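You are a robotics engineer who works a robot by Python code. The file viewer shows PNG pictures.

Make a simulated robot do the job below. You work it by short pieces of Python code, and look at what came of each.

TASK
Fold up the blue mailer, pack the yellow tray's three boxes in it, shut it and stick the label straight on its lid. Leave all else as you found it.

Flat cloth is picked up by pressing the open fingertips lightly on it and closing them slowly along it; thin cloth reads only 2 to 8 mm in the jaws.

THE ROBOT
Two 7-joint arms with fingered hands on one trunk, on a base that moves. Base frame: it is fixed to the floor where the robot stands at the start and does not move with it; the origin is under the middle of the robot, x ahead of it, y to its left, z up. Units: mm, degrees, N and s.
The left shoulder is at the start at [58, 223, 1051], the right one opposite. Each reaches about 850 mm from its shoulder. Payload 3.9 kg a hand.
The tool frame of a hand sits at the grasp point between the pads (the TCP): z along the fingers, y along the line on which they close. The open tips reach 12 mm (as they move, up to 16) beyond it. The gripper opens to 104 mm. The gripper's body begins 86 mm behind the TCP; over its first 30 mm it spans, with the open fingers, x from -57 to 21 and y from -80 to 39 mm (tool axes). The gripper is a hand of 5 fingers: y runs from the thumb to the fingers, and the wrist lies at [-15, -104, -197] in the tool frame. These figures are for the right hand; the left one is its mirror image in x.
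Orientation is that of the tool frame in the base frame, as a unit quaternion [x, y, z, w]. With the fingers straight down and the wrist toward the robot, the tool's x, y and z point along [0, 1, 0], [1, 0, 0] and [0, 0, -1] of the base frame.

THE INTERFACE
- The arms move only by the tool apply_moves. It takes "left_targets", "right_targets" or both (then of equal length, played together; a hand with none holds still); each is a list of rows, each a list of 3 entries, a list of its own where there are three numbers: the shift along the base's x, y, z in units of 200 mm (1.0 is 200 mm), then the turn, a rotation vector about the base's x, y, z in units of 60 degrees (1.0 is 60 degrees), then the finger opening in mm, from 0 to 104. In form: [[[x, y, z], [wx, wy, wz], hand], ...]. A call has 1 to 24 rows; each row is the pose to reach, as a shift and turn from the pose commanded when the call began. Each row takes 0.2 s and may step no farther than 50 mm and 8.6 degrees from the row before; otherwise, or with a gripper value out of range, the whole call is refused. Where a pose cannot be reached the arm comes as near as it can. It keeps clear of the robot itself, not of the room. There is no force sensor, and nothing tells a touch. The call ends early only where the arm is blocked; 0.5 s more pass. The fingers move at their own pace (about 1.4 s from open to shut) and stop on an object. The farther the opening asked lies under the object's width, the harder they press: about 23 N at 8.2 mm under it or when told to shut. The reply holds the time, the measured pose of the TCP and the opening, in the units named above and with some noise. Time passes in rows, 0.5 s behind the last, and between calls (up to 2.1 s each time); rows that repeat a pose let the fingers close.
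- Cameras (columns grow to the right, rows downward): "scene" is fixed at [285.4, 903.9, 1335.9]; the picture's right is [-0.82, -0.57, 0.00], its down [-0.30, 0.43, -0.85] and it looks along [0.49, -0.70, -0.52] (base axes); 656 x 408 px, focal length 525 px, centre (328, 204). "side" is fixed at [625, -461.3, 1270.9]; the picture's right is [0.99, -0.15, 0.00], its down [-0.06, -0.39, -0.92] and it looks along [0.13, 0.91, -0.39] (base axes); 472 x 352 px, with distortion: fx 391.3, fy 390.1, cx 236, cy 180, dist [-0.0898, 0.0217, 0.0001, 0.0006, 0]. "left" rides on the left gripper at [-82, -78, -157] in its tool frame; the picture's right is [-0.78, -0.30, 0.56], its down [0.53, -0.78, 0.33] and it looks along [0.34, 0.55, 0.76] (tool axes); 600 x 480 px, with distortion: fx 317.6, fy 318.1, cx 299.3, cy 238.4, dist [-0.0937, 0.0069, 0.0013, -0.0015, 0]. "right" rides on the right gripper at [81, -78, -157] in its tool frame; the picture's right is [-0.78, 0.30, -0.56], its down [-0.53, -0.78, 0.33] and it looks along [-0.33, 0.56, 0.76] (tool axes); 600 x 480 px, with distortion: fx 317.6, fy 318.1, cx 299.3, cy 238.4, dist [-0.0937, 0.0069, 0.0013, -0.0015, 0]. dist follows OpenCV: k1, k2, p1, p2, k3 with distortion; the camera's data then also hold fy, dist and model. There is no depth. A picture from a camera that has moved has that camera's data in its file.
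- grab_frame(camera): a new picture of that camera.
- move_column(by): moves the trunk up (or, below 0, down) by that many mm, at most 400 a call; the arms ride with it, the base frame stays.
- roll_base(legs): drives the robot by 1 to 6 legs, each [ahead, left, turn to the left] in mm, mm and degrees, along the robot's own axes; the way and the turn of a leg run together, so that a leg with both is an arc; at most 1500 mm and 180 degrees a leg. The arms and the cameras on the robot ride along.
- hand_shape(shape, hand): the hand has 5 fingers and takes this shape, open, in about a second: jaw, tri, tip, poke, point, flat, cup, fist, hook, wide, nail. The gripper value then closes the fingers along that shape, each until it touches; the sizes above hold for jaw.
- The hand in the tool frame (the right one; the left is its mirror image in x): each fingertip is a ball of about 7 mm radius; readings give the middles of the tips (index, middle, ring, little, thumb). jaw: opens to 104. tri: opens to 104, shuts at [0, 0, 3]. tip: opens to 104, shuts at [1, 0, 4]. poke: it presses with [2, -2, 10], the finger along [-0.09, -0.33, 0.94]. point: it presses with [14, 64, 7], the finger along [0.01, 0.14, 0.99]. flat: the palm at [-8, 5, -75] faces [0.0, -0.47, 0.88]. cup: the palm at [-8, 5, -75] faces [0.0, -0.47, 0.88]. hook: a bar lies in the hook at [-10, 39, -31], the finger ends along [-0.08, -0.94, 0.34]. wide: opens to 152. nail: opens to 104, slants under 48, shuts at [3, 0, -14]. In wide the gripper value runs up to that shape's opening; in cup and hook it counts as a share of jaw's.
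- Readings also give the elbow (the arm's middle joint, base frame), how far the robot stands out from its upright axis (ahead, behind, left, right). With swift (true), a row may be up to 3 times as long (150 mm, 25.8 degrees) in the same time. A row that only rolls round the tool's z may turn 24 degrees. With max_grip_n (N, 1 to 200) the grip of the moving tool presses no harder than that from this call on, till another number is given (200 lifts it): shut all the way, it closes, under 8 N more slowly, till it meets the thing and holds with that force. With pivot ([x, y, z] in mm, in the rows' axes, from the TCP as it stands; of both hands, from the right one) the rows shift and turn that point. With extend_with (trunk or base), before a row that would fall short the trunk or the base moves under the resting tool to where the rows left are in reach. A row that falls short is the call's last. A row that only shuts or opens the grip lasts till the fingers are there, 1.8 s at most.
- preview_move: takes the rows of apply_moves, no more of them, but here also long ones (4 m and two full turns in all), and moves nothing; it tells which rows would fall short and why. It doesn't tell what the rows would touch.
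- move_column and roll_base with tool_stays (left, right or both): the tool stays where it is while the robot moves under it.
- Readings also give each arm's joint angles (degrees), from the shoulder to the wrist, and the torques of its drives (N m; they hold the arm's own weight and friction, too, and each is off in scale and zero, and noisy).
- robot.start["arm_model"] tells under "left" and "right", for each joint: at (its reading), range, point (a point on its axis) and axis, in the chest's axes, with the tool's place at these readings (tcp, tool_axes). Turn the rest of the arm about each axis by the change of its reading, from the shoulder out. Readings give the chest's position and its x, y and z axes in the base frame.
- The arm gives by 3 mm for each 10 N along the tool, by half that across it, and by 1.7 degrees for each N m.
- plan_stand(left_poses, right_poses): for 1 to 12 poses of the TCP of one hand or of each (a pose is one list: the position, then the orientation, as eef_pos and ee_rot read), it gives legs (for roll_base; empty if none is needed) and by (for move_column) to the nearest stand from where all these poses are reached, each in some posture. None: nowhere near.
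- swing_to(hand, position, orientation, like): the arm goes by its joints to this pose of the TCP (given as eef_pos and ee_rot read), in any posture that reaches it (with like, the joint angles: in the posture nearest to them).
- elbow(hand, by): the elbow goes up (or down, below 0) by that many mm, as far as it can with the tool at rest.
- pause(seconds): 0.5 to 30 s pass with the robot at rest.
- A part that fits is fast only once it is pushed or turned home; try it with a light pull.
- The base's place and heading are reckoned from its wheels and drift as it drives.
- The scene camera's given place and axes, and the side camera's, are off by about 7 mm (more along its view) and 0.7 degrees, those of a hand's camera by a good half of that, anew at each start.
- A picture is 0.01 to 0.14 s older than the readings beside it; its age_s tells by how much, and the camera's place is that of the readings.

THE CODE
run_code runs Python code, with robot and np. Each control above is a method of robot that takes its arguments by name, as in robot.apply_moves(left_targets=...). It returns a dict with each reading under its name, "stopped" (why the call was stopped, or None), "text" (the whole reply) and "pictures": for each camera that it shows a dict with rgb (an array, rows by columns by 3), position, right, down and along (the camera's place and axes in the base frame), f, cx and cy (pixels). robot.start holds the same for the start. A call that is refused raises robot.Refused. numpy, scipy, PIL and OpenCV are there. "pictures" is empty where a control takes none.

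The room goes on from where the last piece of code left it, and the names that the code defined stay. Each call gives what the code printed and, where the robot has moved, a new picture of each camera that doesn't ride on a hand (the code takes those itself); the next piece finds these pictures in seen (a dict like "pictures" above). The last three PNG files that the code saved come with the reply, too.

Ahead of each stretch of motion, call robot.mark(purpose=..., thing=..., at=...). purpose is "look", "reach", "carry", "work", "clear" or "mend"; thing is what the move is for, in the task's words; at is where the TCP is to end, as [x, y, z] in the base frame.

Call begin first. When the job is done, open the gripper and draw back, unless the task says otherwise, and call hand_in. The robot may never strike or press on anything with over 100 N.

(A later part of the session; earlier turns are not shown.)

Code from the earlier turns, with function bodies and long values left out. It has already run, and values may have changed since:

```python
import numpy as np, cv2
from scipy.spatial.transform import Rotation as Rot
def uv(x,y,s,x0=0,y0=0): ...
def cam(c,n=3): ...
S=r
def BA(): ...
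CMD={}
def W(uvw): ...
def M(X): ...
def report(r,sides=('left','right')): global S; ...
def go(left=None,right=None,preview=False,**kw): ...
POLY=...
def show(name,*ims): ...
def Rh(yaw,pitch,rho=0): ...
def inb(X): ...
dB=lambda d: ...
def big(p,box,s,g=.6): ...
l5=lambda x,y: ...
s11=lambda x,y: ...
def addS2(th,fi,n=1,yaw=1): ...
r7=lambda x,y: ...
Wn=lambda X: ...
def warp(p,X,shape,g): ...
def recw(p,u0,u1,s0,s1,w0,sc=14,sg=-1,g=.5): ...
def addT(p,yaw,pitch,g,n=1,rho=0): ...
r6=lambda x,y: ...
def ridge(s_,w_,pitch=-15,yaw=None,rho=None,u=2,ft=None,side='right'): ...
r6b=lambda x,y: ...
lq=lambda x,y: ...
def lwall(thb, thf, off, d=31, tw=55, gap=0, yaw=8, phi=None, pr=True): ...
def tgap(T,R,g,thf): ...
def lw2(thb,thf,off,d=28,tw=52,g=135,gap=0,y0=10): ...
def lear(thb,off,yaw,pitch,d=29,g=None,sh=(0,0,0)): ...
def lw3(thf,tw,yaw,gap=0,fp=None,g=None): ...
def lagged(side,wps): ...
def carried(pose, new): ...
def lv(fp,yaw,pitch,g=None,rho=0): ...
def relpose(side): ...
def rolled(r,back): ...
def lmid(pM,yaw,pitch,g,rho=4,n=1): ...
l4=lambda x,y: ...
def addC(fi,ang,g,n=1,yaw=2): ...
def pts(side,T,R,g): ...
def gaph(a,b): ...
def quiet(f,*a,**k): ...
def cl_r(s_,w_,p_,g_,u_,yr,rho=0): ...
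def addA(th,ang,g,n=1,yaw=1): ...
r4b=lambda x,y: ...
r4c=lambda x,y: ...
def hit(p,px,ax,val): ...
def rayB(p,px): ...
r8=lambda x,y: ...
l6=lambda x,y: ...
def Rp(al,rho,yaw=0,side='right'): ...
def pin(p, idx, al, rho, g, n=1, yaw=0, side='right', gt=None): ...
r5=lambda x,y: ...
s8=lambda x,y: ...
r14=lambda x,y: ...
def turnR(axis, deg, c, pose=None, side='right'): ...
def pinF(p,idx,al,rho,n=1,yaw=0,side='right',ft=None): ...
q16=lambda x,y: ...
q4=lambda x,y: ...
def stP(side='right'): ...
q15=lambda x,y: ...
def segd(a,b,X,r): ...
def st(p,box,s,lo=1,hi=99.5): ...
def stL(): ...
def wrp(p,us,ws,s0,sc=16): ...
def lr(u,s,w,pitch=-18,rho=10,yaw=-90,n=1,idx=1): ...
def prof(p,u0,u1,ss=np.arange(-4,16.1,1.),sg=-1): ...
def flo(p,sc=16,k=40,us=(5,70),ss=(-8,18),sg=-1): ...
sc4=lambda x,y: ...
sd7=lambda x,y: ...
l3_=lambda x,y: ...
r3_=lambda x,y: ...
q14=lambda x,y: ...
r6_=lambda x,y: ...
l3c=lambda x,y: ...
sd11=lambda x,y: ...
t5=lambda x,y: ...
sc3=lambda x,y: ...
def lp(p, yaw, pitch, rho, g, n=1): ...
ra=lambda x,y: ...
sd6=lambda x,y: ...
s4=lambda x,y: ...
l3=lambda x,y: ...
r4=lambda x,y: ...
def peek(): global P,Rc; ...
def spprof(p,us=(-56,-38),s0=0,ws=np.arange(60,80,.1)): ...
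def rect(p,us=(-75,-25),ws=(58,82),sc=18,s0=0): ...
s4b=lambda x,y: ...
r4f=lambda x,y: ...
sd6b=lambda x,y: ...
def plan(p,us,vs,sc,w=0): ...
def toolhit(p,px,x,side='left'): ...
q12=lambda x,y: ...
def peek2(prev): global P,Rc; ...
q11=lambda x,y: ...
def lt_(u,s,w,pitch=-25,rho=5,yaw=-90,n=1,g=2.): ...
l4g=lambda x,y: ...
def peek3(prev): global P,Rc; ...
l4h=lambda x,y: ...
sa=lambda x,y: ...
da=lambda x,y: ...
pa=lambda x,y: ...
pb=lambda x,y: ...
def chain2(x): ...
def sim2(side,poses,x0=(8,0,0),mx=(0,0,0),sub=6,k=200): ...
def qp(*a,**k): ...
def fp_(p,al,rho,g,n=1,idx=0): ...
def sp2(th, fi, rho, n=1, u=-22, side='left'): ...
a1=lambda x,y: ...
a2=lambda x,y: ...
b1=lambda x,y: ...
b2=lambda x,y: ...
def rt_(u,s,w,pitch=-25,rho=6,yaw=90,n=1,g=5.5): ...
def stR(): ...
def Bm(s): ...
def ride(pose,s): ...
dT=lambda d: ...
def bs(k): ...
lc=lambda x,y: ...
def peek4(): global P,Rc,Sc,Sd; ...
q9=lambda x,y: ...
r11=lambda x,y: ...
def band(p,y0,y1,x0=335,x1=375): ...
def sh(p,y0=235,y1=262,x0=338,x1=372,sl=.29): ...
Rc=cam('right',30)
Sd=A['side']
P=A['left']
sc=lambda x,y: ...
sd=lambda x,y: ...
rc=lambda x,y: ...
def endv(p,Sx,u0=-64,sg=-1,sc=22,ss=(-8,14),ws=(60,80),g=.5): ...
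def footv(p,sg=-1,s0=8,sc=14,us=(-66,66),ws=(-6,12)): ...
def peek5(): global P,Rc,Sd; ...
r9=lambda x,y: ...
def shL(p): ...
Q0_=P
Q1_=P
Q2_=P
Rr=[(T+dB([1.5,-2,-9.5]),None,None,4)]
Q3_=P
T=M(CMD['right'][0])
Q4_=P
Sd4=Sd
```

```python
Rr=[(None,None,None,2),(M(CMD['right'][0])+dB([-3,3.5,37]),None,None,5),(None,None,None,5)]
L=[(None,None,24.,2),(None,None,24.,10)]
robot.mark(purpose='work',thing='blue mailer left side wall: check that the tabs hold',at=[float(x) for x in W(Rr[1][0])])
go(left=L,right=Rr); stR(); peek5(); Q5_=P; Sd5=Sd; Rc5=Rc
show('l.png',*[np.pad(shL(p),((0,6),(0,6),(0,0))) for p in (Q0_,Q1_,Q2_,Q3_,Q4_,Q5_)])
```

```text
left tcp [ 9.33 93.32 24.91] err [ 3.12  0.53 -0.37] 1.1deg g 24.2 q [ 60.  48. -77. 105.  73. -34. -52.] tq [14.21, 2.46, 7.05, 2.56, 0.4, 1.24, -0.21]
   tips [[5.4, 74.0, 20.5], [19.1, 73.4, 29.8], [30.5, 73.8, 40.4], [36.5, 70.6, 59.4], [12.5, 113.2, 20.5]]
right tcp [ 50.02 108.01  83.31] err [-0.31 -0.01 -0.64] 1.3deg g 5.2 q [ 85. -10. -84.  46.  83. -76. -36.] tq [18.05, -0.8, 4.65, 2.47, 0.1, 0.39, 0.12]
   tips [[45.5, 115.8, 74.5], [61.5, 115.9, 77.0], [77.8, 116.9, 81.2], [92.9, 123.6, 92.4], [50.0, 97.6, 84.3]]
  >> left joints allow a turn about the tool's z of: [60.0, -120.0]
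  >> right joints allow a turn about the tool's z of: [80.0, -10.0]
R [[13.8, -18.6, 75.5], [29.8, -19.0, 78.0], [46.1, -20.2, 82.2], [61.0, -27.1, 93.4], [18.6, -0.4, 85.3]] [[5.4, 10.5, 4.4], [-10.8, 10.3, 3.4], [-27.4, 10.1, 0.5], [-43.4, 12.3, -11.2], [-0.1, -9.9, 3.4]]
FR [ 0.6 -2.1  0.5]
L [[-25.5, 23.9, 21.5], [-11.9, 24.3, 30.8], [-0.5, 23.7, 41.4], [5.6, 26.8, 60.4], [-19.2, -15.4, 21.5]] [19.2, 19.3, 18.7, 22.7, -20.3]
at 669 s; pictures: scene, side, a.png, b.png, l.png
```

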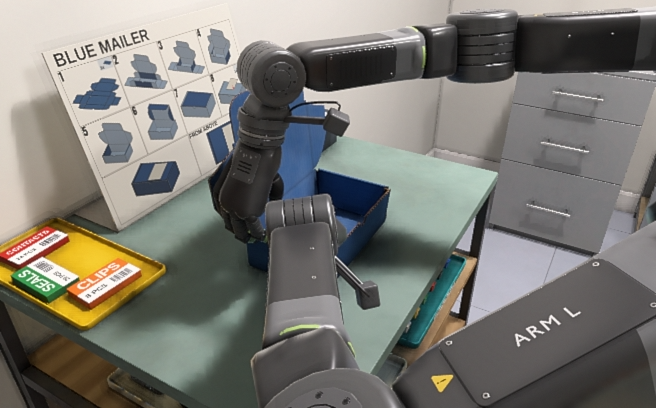

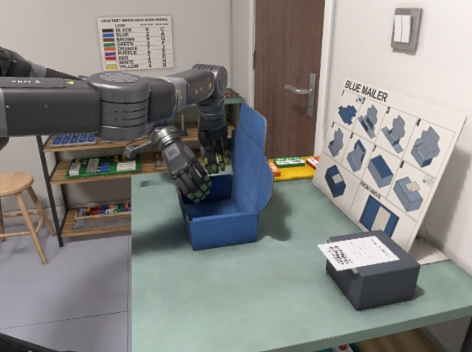

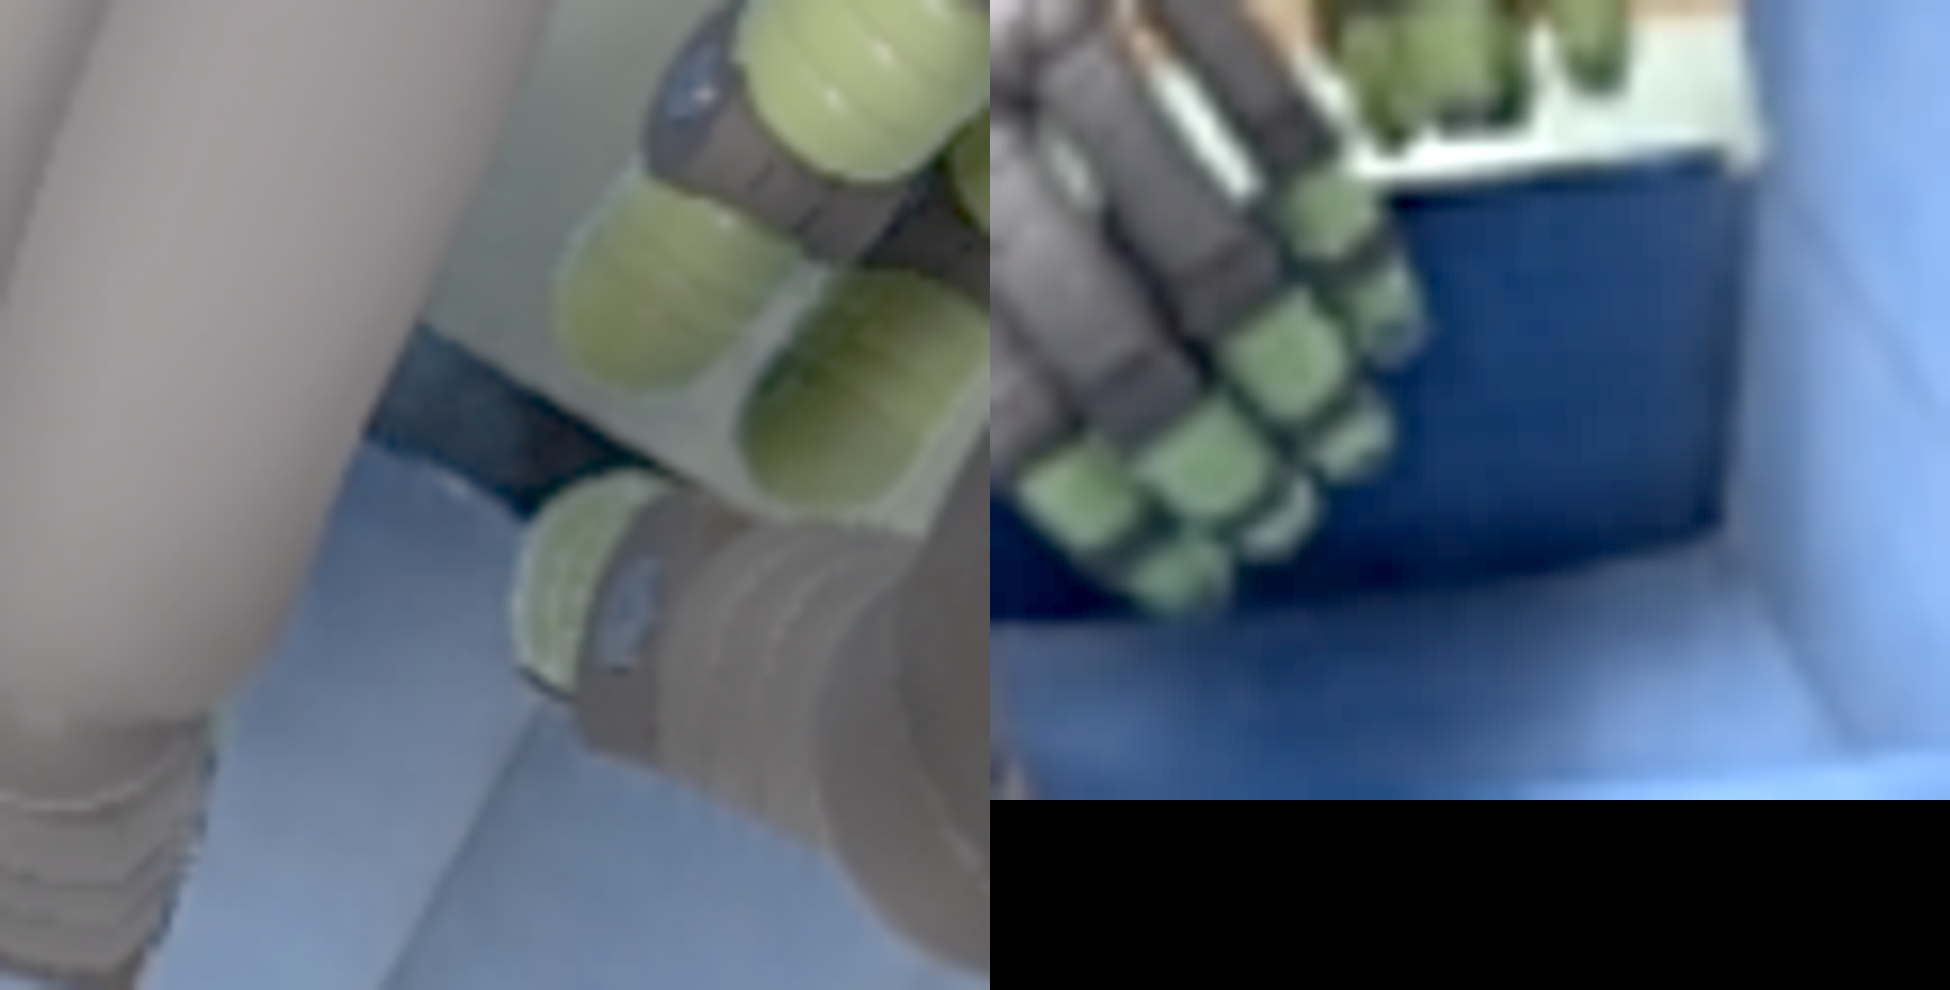

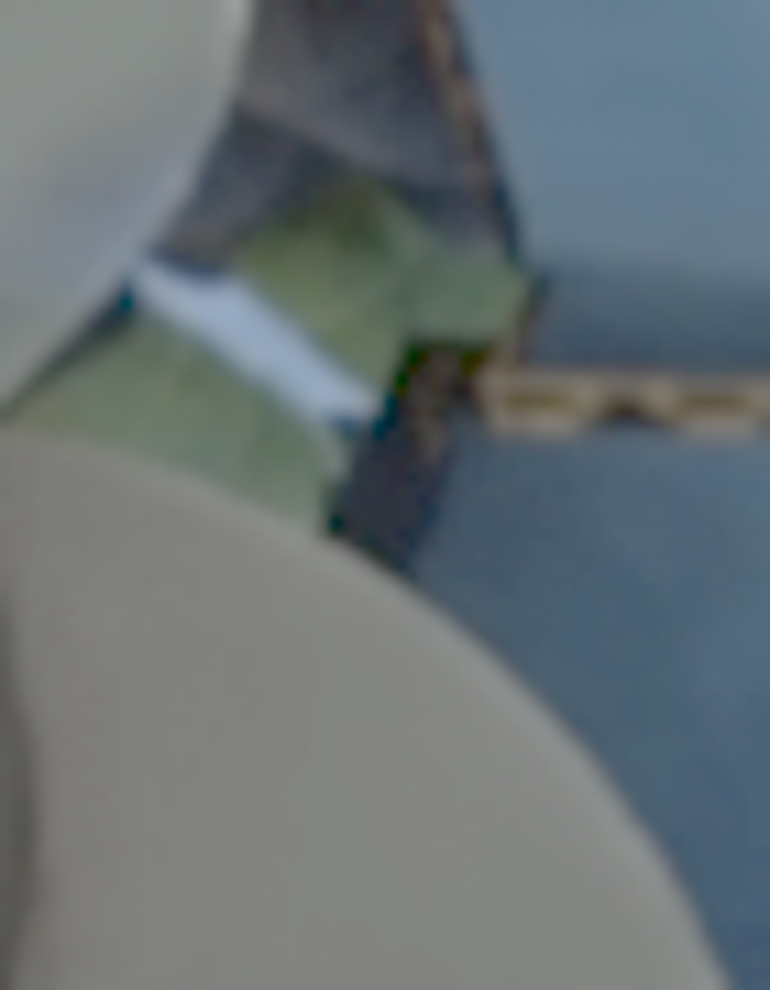

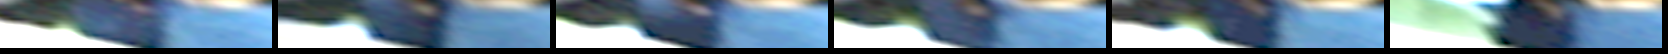

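```python
Sd5=cam('side',60); Rc5=cam('right',30); P5=cam('left',20)
show('a.png',st(Sd4,(180,168,240,215),16),st(Sd5,(180,168,240,215),16))
show('b.png',big(Rc5,(130,220,400,480),4,g=.4),big(P5,(180,180,400,440),4,g=.4))
```

```text
at 669 s; pictures: a.png, b.png
```

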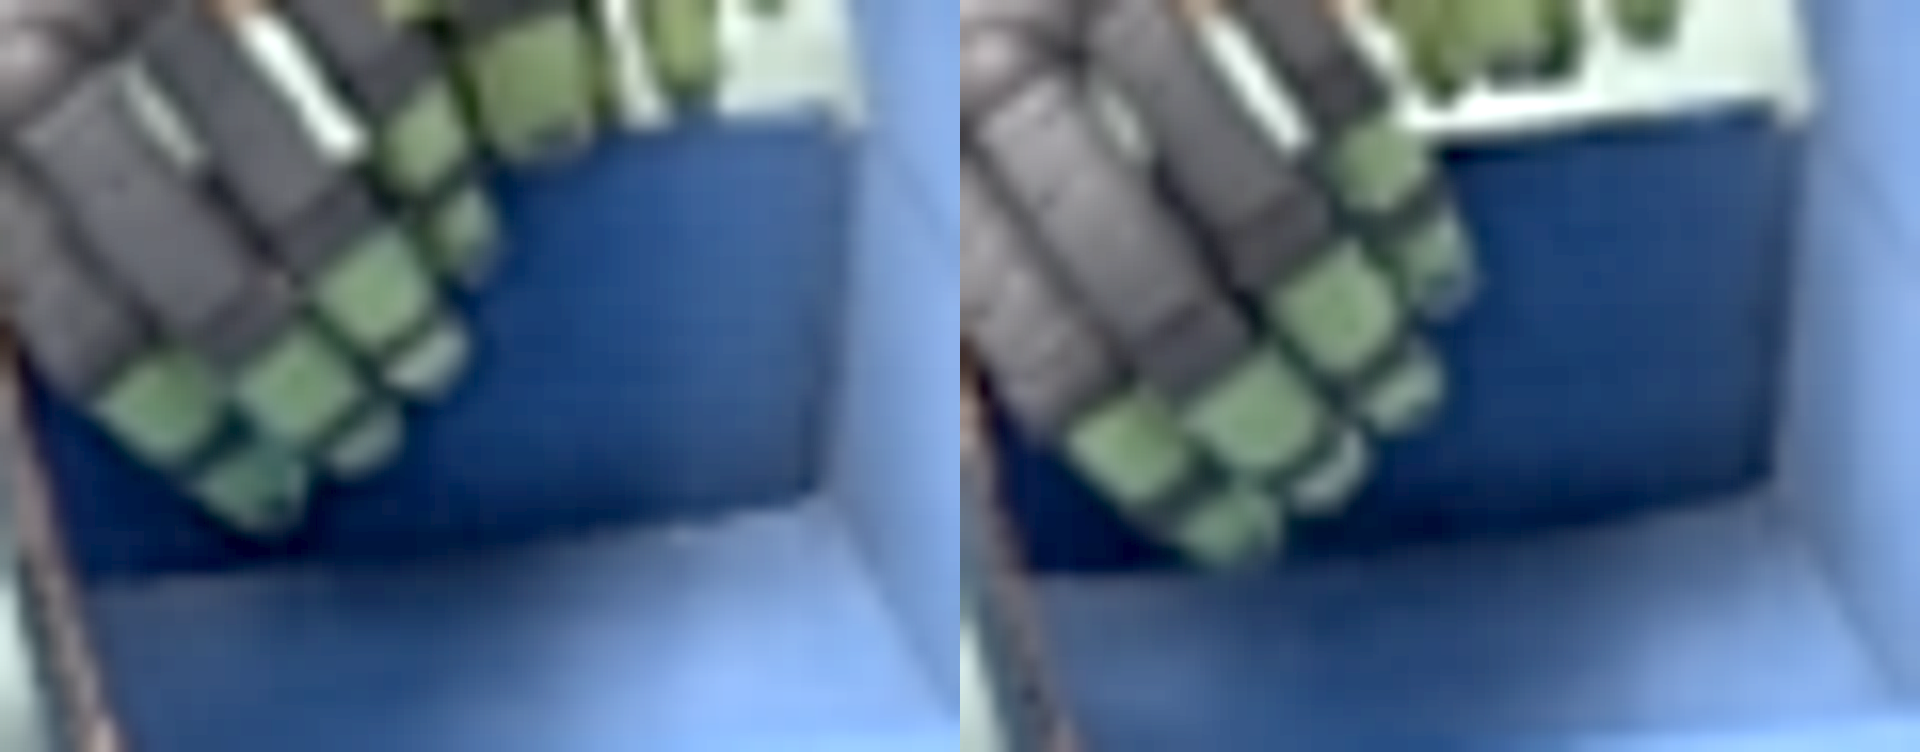

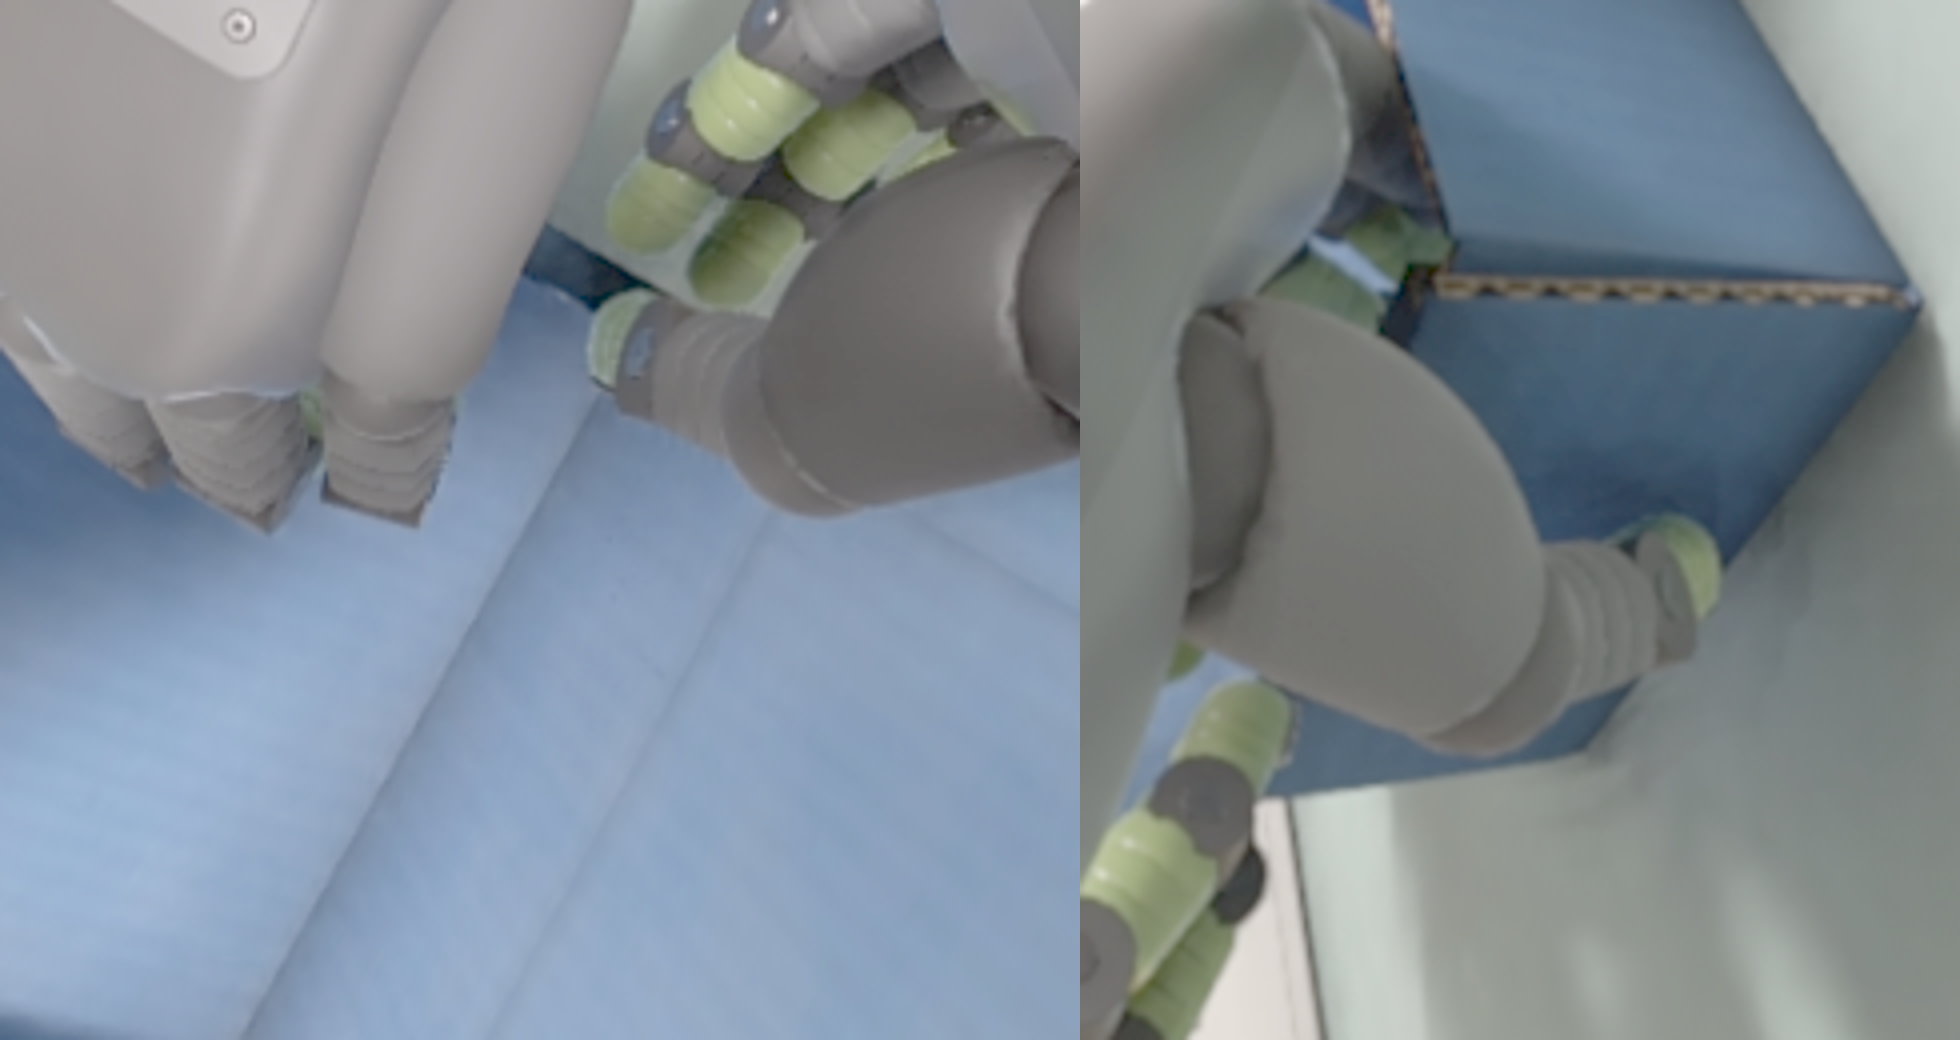

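```python
print(inb(M(Rc5['position'])),inb(M(P5['position'])))
r9b=lambda x,y:np.array(uv(x,y,9,220,240))
for nm,px,w_ in (('inner',(370,445),72),('inner',(525,522),72),('inner@0',(370,445),0),('inner@0',(525,522),0),('white@0',(455,488),0),('outer',(420,322),68.5),('outer',(660,472),68.5)):
    X=hit(Rc5,r9b(*px),2,w_); print(nm,round(X[0],1),round(107-X[1],1))
show('a.png',st(Rc5,(250,268,300,308),24))
# end view of the left wall from the left camera
show('b.png',st(Q4_,(240,235,285,275),20),st(P5,(240,235,285,275),20))
```

```text
[[-81.55 107.95 255.84]] [[-166.03  197.86  113.5 ]]
inner 0.2 -1.0
inner 13.7 -2.0
inner@0 32.3 -1.0
inner@0 51.0 -2.4
white@0 42.4 -1.7
outer 0.1 -10.1
outer 23.0 -10.3
at 669 s; pictures: a.png, b.png
```

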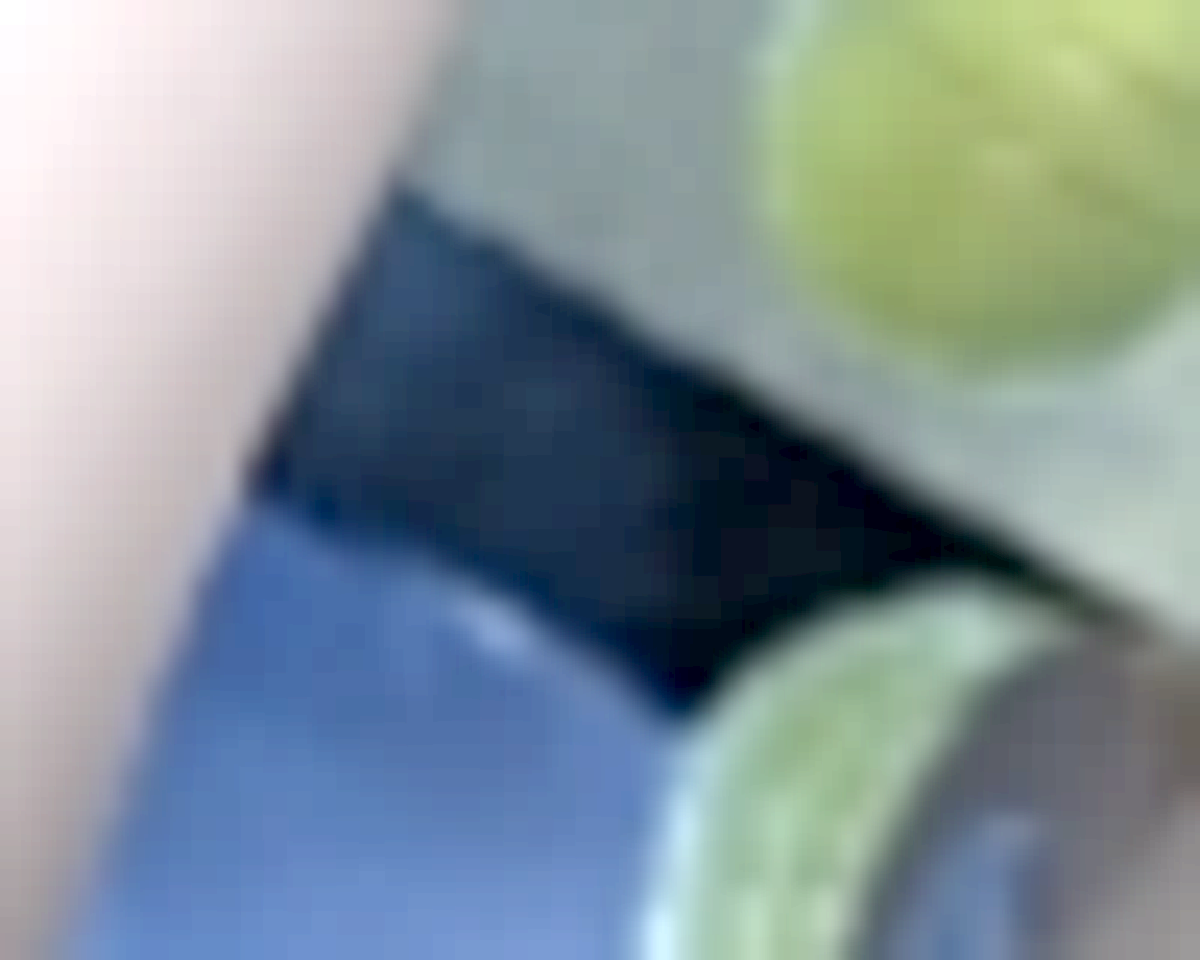

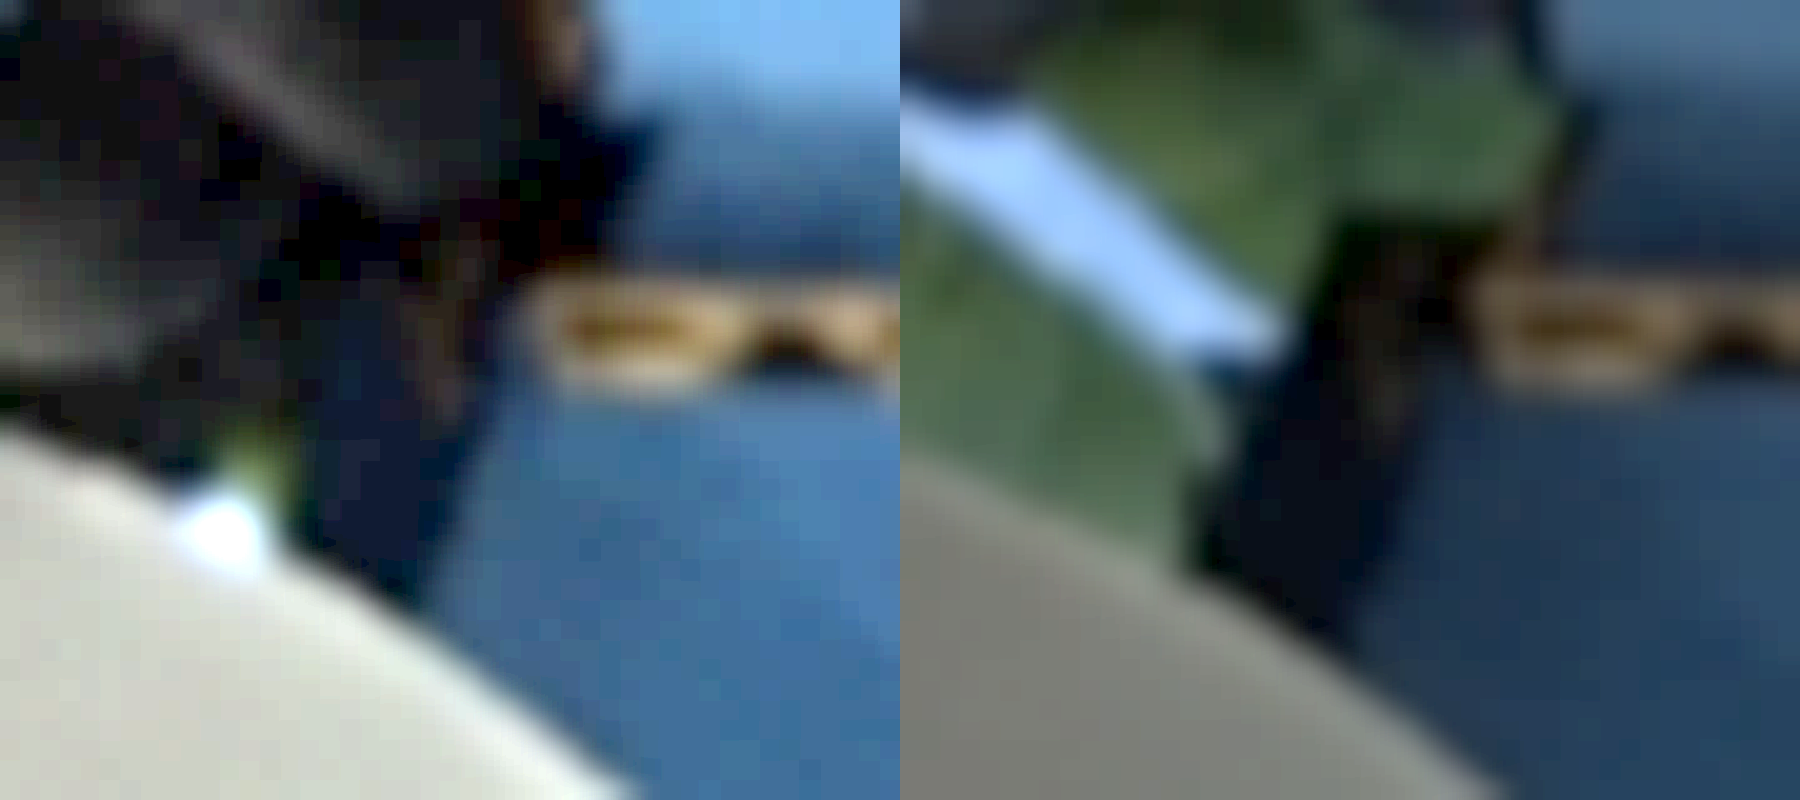

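```python
r=robot.pause(seconds=10); report(r)
Sd6=cam('side',60); Rc6=cam('right',30); P6=cam('left',20)
show('a.png',st(Sd5,(180,168,240,215),16),st(Sd6,(180,168,240,215),16))
show('b.png',st(Rc5,(245,265,300,330),16),st(Rc6,(245,265,300,330),16))
```

```text
left tcp [ 9.42 93.22 24.41] err [ 3.21  0.42 -0.87] 1.1deg g 24.7 q [ 60.  48. -77. 105.  73. -34. -52.] tq [14.64, 2.13, 6.97, 2.57, 0.32, 1.11, -0.14]
   tips [[4.9, 73.9, 18.9], [19.2, 73.3, 29.3], [30.6, 73.7, 39.9], [36.6, 70.4, 58.9], [12.5, 113.1, 20.0]]
right tcp [ 50.38 107.48  83.51] err [ 0.04 -0.54 -0.44] 1.3deg g 5.2 q [ 85. -10. -84.  46.  83. -76. -36.] tq [18.7, -0.05, 4.86, 2.19, 0.08, 0.35, 0.09]
   tips [[45.8, 115.3, 74.7], [61.9, 115.4, 77.2], [78.1, 116.3, 81.4], [93.2, 123.0, 92.6], [50.3, 97.1, 84.5]]
at 679 s; pictures: scene, side, a.png, b.png
```

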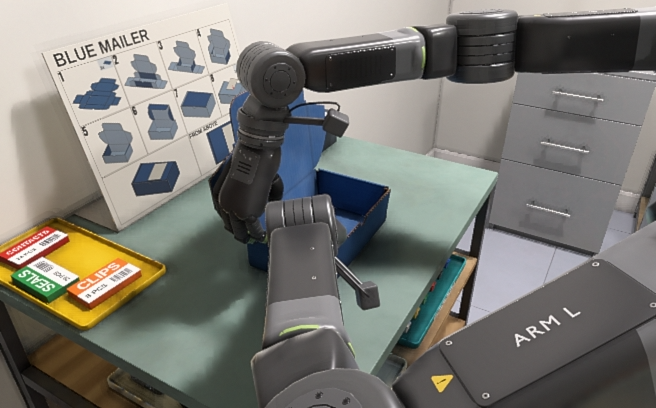

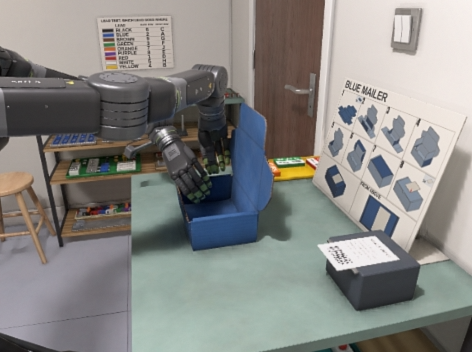

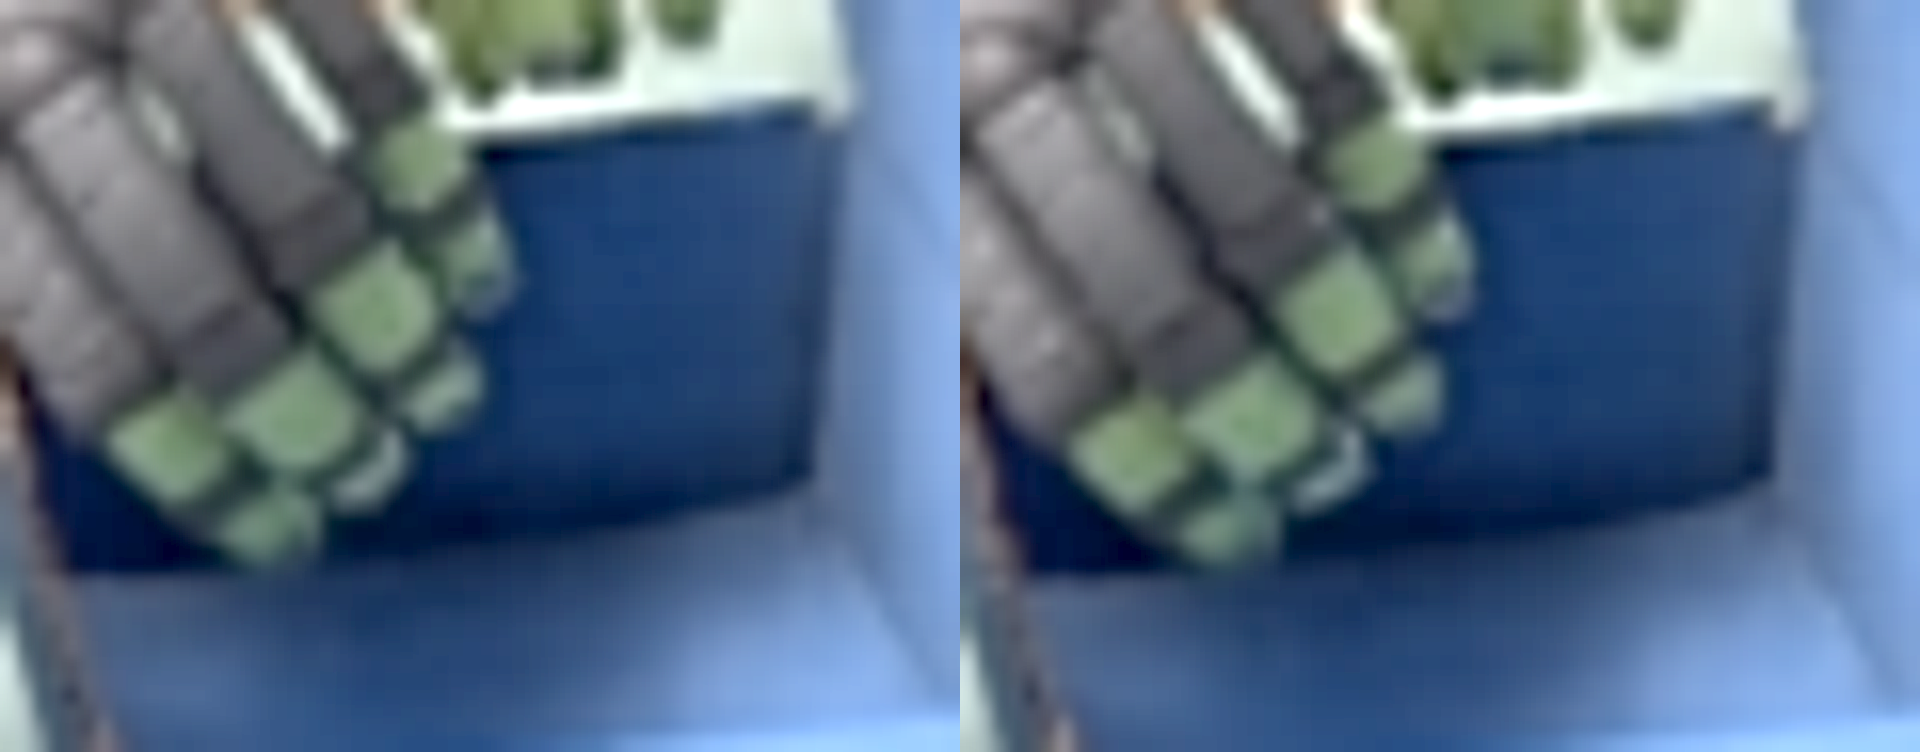

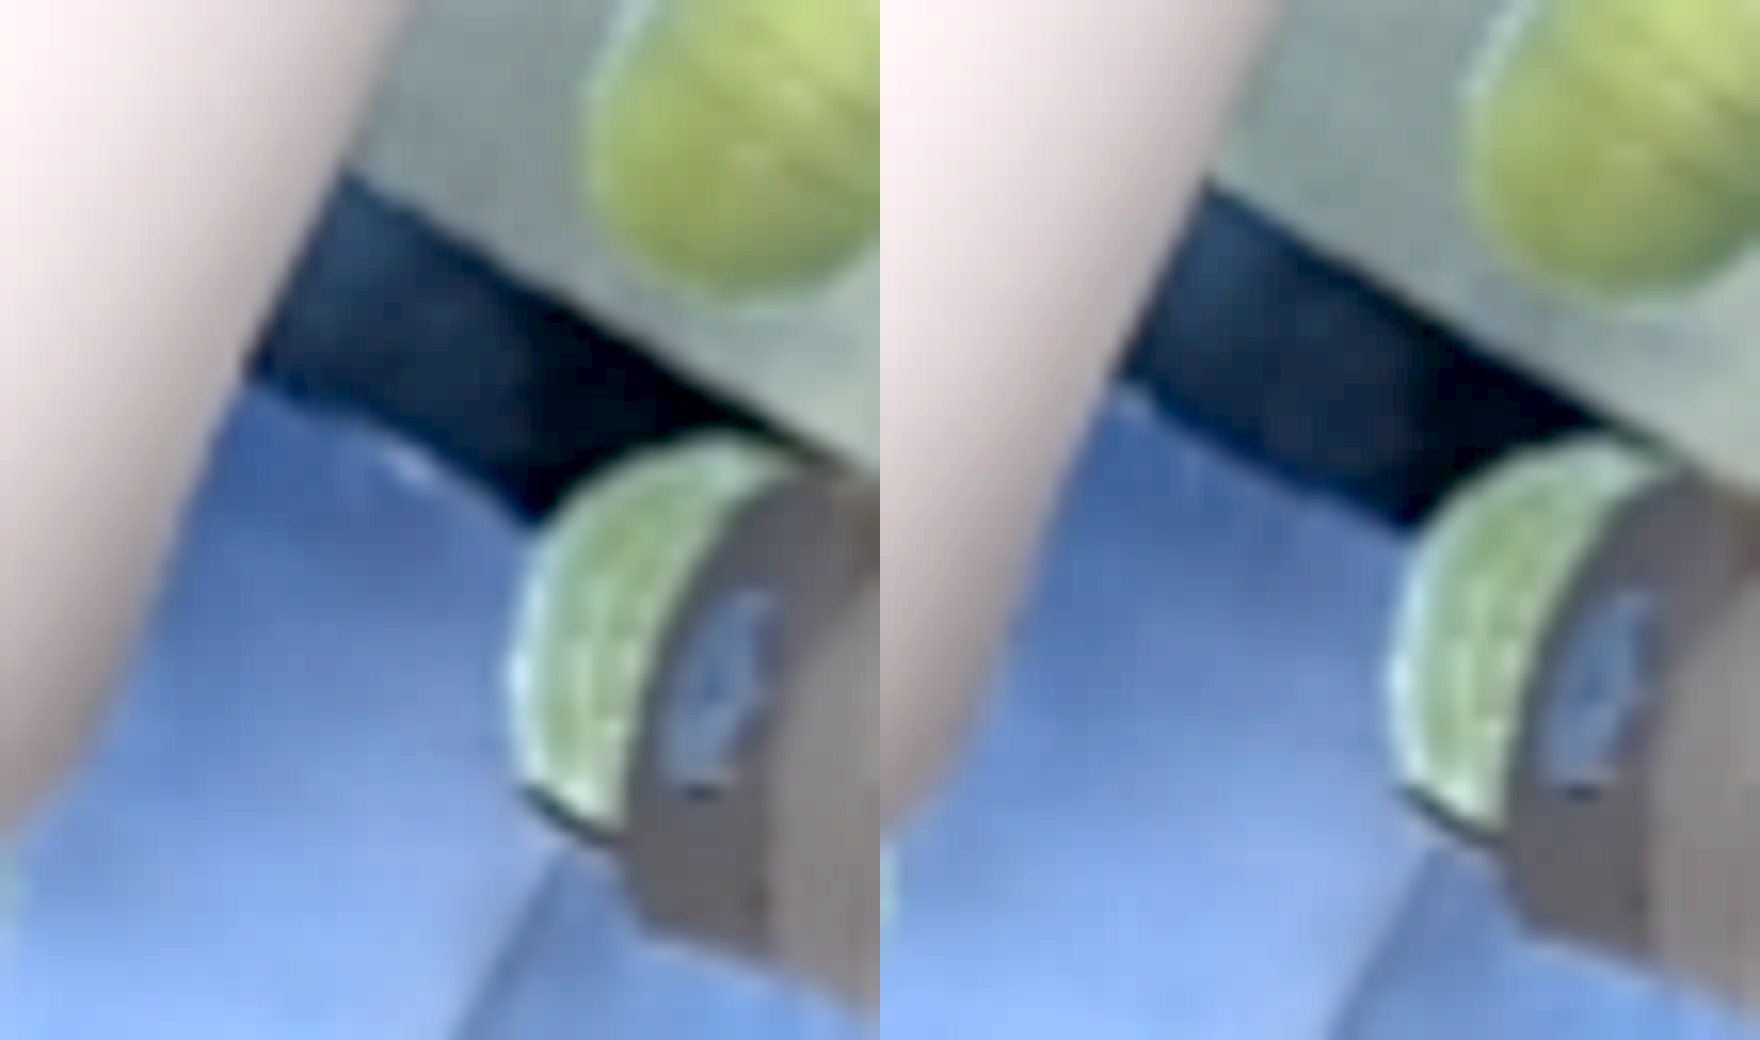

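```python
def edges(p,xs=range(208,232)):
    a=p['rgb'].astype(float); o=[]
    for x in xs:
        c=a[:,x,0]+a[:,x,1]
        def e(y0,y1,sg):
            d=sg*np.diff(c[y0:y1]); i=d.argmax(); i=min(max(i,1),len(d)-2); w=np.clip(d[i-1:i+2],0,None); return y0+.5+(w*np.arange(i-1,i+2)).sum()/w.sum()
        o.append((e(170,182,-1),e(194,208,1)))
    return np.array(o)
np.set_printoptions(linewidth=220,suppress=True)
for nm,p in (('pressed',Sd4),('rel',Sd5),('rel10',Sd6)):
    E=edges(p); print(nm,'top',E[:,0].round(1).tolist()); print(nm,'bot',E[:,1].round(1).tolist()); print(nm,'dif',(E[:,1]-E[:,0]).round(1).tolist())
for p in (Sd4,Sd6): print(p['rgb'][196:207,212:233,1].round(0).astype(int))
```

```text
pressed top [177.4, 172.6, 176.1, 176.8, 177.5, 175.5, 175.2, 174.9, 176.4, 173.3, 173.6, 175.2, 175.2, 175.4, 172.2, 172.2, 174.7, 174.8, 174.6, 174.6, 174.5, 174.4, 173.9, 173.9]
pressed bot [203.4, 202.4, 202.5, 202.0, 201.9, 201.6, 201.5, 201.4, 201.3, 200.9, 200.9, 200.8, 200.5, 200.4, 200.2, 200.2, 200.2, 200.0, 199.6, 199.5, 199.4, 199.3, 198.7, 198.4]
pressed dif [25.9, 29.7, 26.4, 25.1, 24.4, 26.1, 26.3, 26.5, 24.9, 27.6, 27.4, 25.6, 25.3, 25.0, 28.0, 28.1, 25.5, 25.2, 25.0, 24.9, 24.9, 24.9, 24.9, 24.5]
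rel top [175.7, 175.8, 175.8, 175.8, 175.6, 175.5, 175.4, 175.2, 175.2, 174.9, 174.9, 174.8, 174.7, 174.6, 174.5, 174.5, 174.4, 174.2, 174.0, 173.9, 173.8, 173.7, 173.7, 175.2]
rel bot [201.9, 201.6, 201.8, 201.7, 201.5, 201.6, 201.6, 201.4, 201.3, 200.8, 200.8, 200.8, 200.5, 200.3, 200.0, 199.8, 199.6, 199.4, 199.3, 199.1, 198.9, 198.3, 197.8, 200.9]
rel dif [26.2, 25.8, 25.9, 25.9, 25.9, 26.1, 26.1, 26.2, 26.2, 25.9, 25.9, 26.0, 25.8, 25.8, 25.5, 25.4, 25.2, 25.2, 25.3, 25.3, 25.1, 24.6, 24.1, 25.8]
rel10 top [175.8, 175.9, 175.9, 175.8, 175.6, 175.6, 175.5, 175.3, 175.2, 174.9, 174.9, 174.8, 174.8, 174.6, 174.6, 174.4, 174.4, 174.3, 174.0, 173.9, 173.8, 173.7, 173.6, 175.4]
rel10 bot [201.8, 201.7, 201.8, 201.7, 201.6, 201.6, 201.4, 201.4, 201.0, 200.8, 200.8, 200.7, 200.6, 200.4, 200.2, 199.9, 199.8, 199.5, 199.3, 199.1, 198.8, 198.0, 197.6, 200.9]
rel10 dif [26.0, 25.8, 25.9, 25.9, 25.9, 26.0, 26.0, 26.1, 25.8, 25.9, 25.9, 25.9, 25.8, 25.7, 25.7, 25.5, 25.4, 25.2, 25.3, 25.2, 25.0, 24.2, 24.1, 25.5]
[[18 18 19 19 18 18 20 20 21 23 24 27 27 28 28 28 28 28 24 32 47]
 [17 17 17 17 16 16 17 19 20 21 23 26 26 26 26 26 26 27 23 33 47]
 [14 14 15 14 14 14 15 16 18 20 22 25 25 24 24 24 25 24 22 39 49]
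 [12 12 12 13 12 12 12 13 15 17 19 21 21 24 26 26 31 35 50 54 50]
 [10 10 11 11 10 12 13 15 19 22 29 30 32 42 54 60 62 63 59 58 56]
 [ 9 11 14 15 16 22 24 30 36 41 53 53 54 58 61 62 65 67 63 62 64]
 [15 18 21 26 28 31 35 38 41 44 47 52 56 61 63 64 66 69 66 68 71]
 [19 21 25 28 31 35 38 41 44 46 48 54 58 61 64 65 67 70 71 72 74]
 [23 26 28 33 36 40 42 46 48 50 52 58 62 66 67 69 70 73 74 75 78]
 [25 28 31 34 38 42 46 49 52 55 59 66 69 72 73 74 76 77 78 79 82]
 [30 33 36 40 44 48 51 54 57 60 64 70 74 77 78 79 80 82 81 81 83]]
[[15 16 16 17 16 15 15 16 16 16 16 16 16 16 17 17 17 13 16 42 46]
 [13 13 13 14 14 13 13 14 13 13 14 15 14 15 15 15 14 10 17 43 45]
 [10 11 11 11 11 10 11 11 11 11 12 12 12 12 13 13 15 23 31 44 46]
 [ 9 10 10 10  9  9  9  9 10 10 11 12 12 14 20 25 31 34 34 40 45]
 [ 8  7  7  7  7  7  7  9 11 14 19 24 27 33 35 38 41 38 36 40 44]
 [ 9  9 10 11 12 15 16 19 22 25 28 32 34 36 38 40 43 41 42 47 47]
 [15 15 16 17 18 19 21 23 25 28 31 34 37 38 40 42 45 46 48 52 53]
 [17 18 19 20 21 22 24 26 28 30 32 36 39 40 42 45 48 50 54 56 58]
 [21 21 22 23 24 25 27 28 31 34 37 39 42 43 45 47 50 54 58 60 64]
 [23 23 24 25 26 27 29 32 35 38 41 44 47 50 52 54 57 61 65 65 68]
 [25 25 26 27 28 30 32 35 38 41 45 50 52 56 59 60 62 67 69 69 70]]
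at 679 s; pictures: none, as the robot has not moved
```

```python
Sc=cam('scene',40); Sd=cam('side',30)
show('a.png',big(Sc,(0,205,180,340),11))
show('b.png',big(Sc,(40,0,260,230),6))
print(POLY['lid'],POLY['tuck'],POLY['dustL'],POLY['front'],POLY['inL'])
def q_(R): return Rot.from_matrix(R).as_quat().tolist()
for nm,ps in (('orange',[((236,253,8),Rh(0,0))]),('green',[((317,292,8),Rh(0,0))]),('red',[((400,252,8),Rh(0,0))]),('red p15',[((400,252,8),Rh(0,15))]),('all',[((400,252,8),Rh(0,0)),((236,253,8),Rh(0,0)),((30,-6,10),Rh(0,0)),((30,-6,120),Rh(0,0))])):
    r=robot.plan_stand(left_poses=[W(p).tolist()+q_(R) for p,R in ps]); print(nm,r['text'][:300])
print(S['text'])
```

```text
[(135.5, -97), (264, -97), (264, 97), (135.5, 97)] [(264, -93), (308, -91), (320, -85), (326, -73), (326, 73), (320, 85), (308, 91), (264, 93)] [(135.5, 97), (136, 99), (140, 110), (150, 125), (169, 142), (192.7, 155.3), (236, 155.3), (258.5, 97)] [(-68, -104.5), (-134, -104.5), (-134, -11), (-124, 0), (-134, 11), (-134, 104.5), (-68, 104.5)] [(-64, 183), (-60, 248), (-47, 248), (-46, 251), (-24, 251), (-23, 248), (23, 248), (24, 251), (46, 251), (47, 248), (60, 248), (64, 183)]
orange legs: [[0.0, 0.0, -15.0]]
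by: -200.0
green legs: [[0.0, 75.0, 0.0], [0.0, 0.0, -30.0]]
by: -200.0
red legs: [[0.0, 150.0, 0.0], [0.0, 0.0, -60.0]]
by: -200.0
red p15 legs: [[0.0, 150.0, 0.0], [0.0, 0.0, -60.0]]
by: -200.0
all legs: [[0.0, 75.0, 0.0], [0.0, 0.0, -30.0]]
by: -200.0
time_s: 678.6
left_eef_pos: [667.8, 417.2, 846.9]
left_ee_rot: [0.959, 0.011, 0.281, 0.031]
left_grip_width: 24.7
left_shape: wide
left_fingertips: [[-6.1, 19.2, 4.1], [11.5, 19.3, 3.1], [26.8, 18.7, 0.2], [42.2, 22.7, -12.2], [-0.4, -20.3, 3.4]]
left_joint angles: [60.2, 47.5, -76.9, 104.9, 73.1, -34.3, -52.5]
left_joint torques: [14.64, 2.13, 6.97, 2.57, 0.32, 1.11, -0.14]
left_elbow: [366.9, 751.0, 1047.8]
right_eef_pos: [707.4, 434.9, 906.0]
right_ee_rot: [-0.029, 0.976, -0.207, 0.053]
right_grip_width: 5.2
right_shape: jaw
right_fingertips: [[5.4, 10.5, 4.4], [-10.8, 10.3, 3.4], [-27.4, 10.1, 0.5], [-43.4, 12.3, -11.2], [-0.1, -9.9, 3.4]]
right_joint angles: [85.2, -10.0, -84.3, 45.5, 83.2, -76.4, -35.6]
right_joint torques: [18.7, -0.05, 4.86, 2.19, 0.08, 0.35, 0.09]
right_elbow: [535.9, 169.9, 1133.3]
trunk travel left (down, up): [-287.0, 104.0]
robot x, y, heading: [184.6, 283.7, 4.7]
stands out: [593.0, 374.0, 525.0, 284.0]
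chest position: [166.1, 286.3, 1172.9]
chest axes: [[0.9956, 0.0837, -0.0422], [-0.0838, 0.9965, -0.0018], [0.0419, 0.0053, 0.9991]]
at 679 s; pictures: scene, side, a.png, b.png
```

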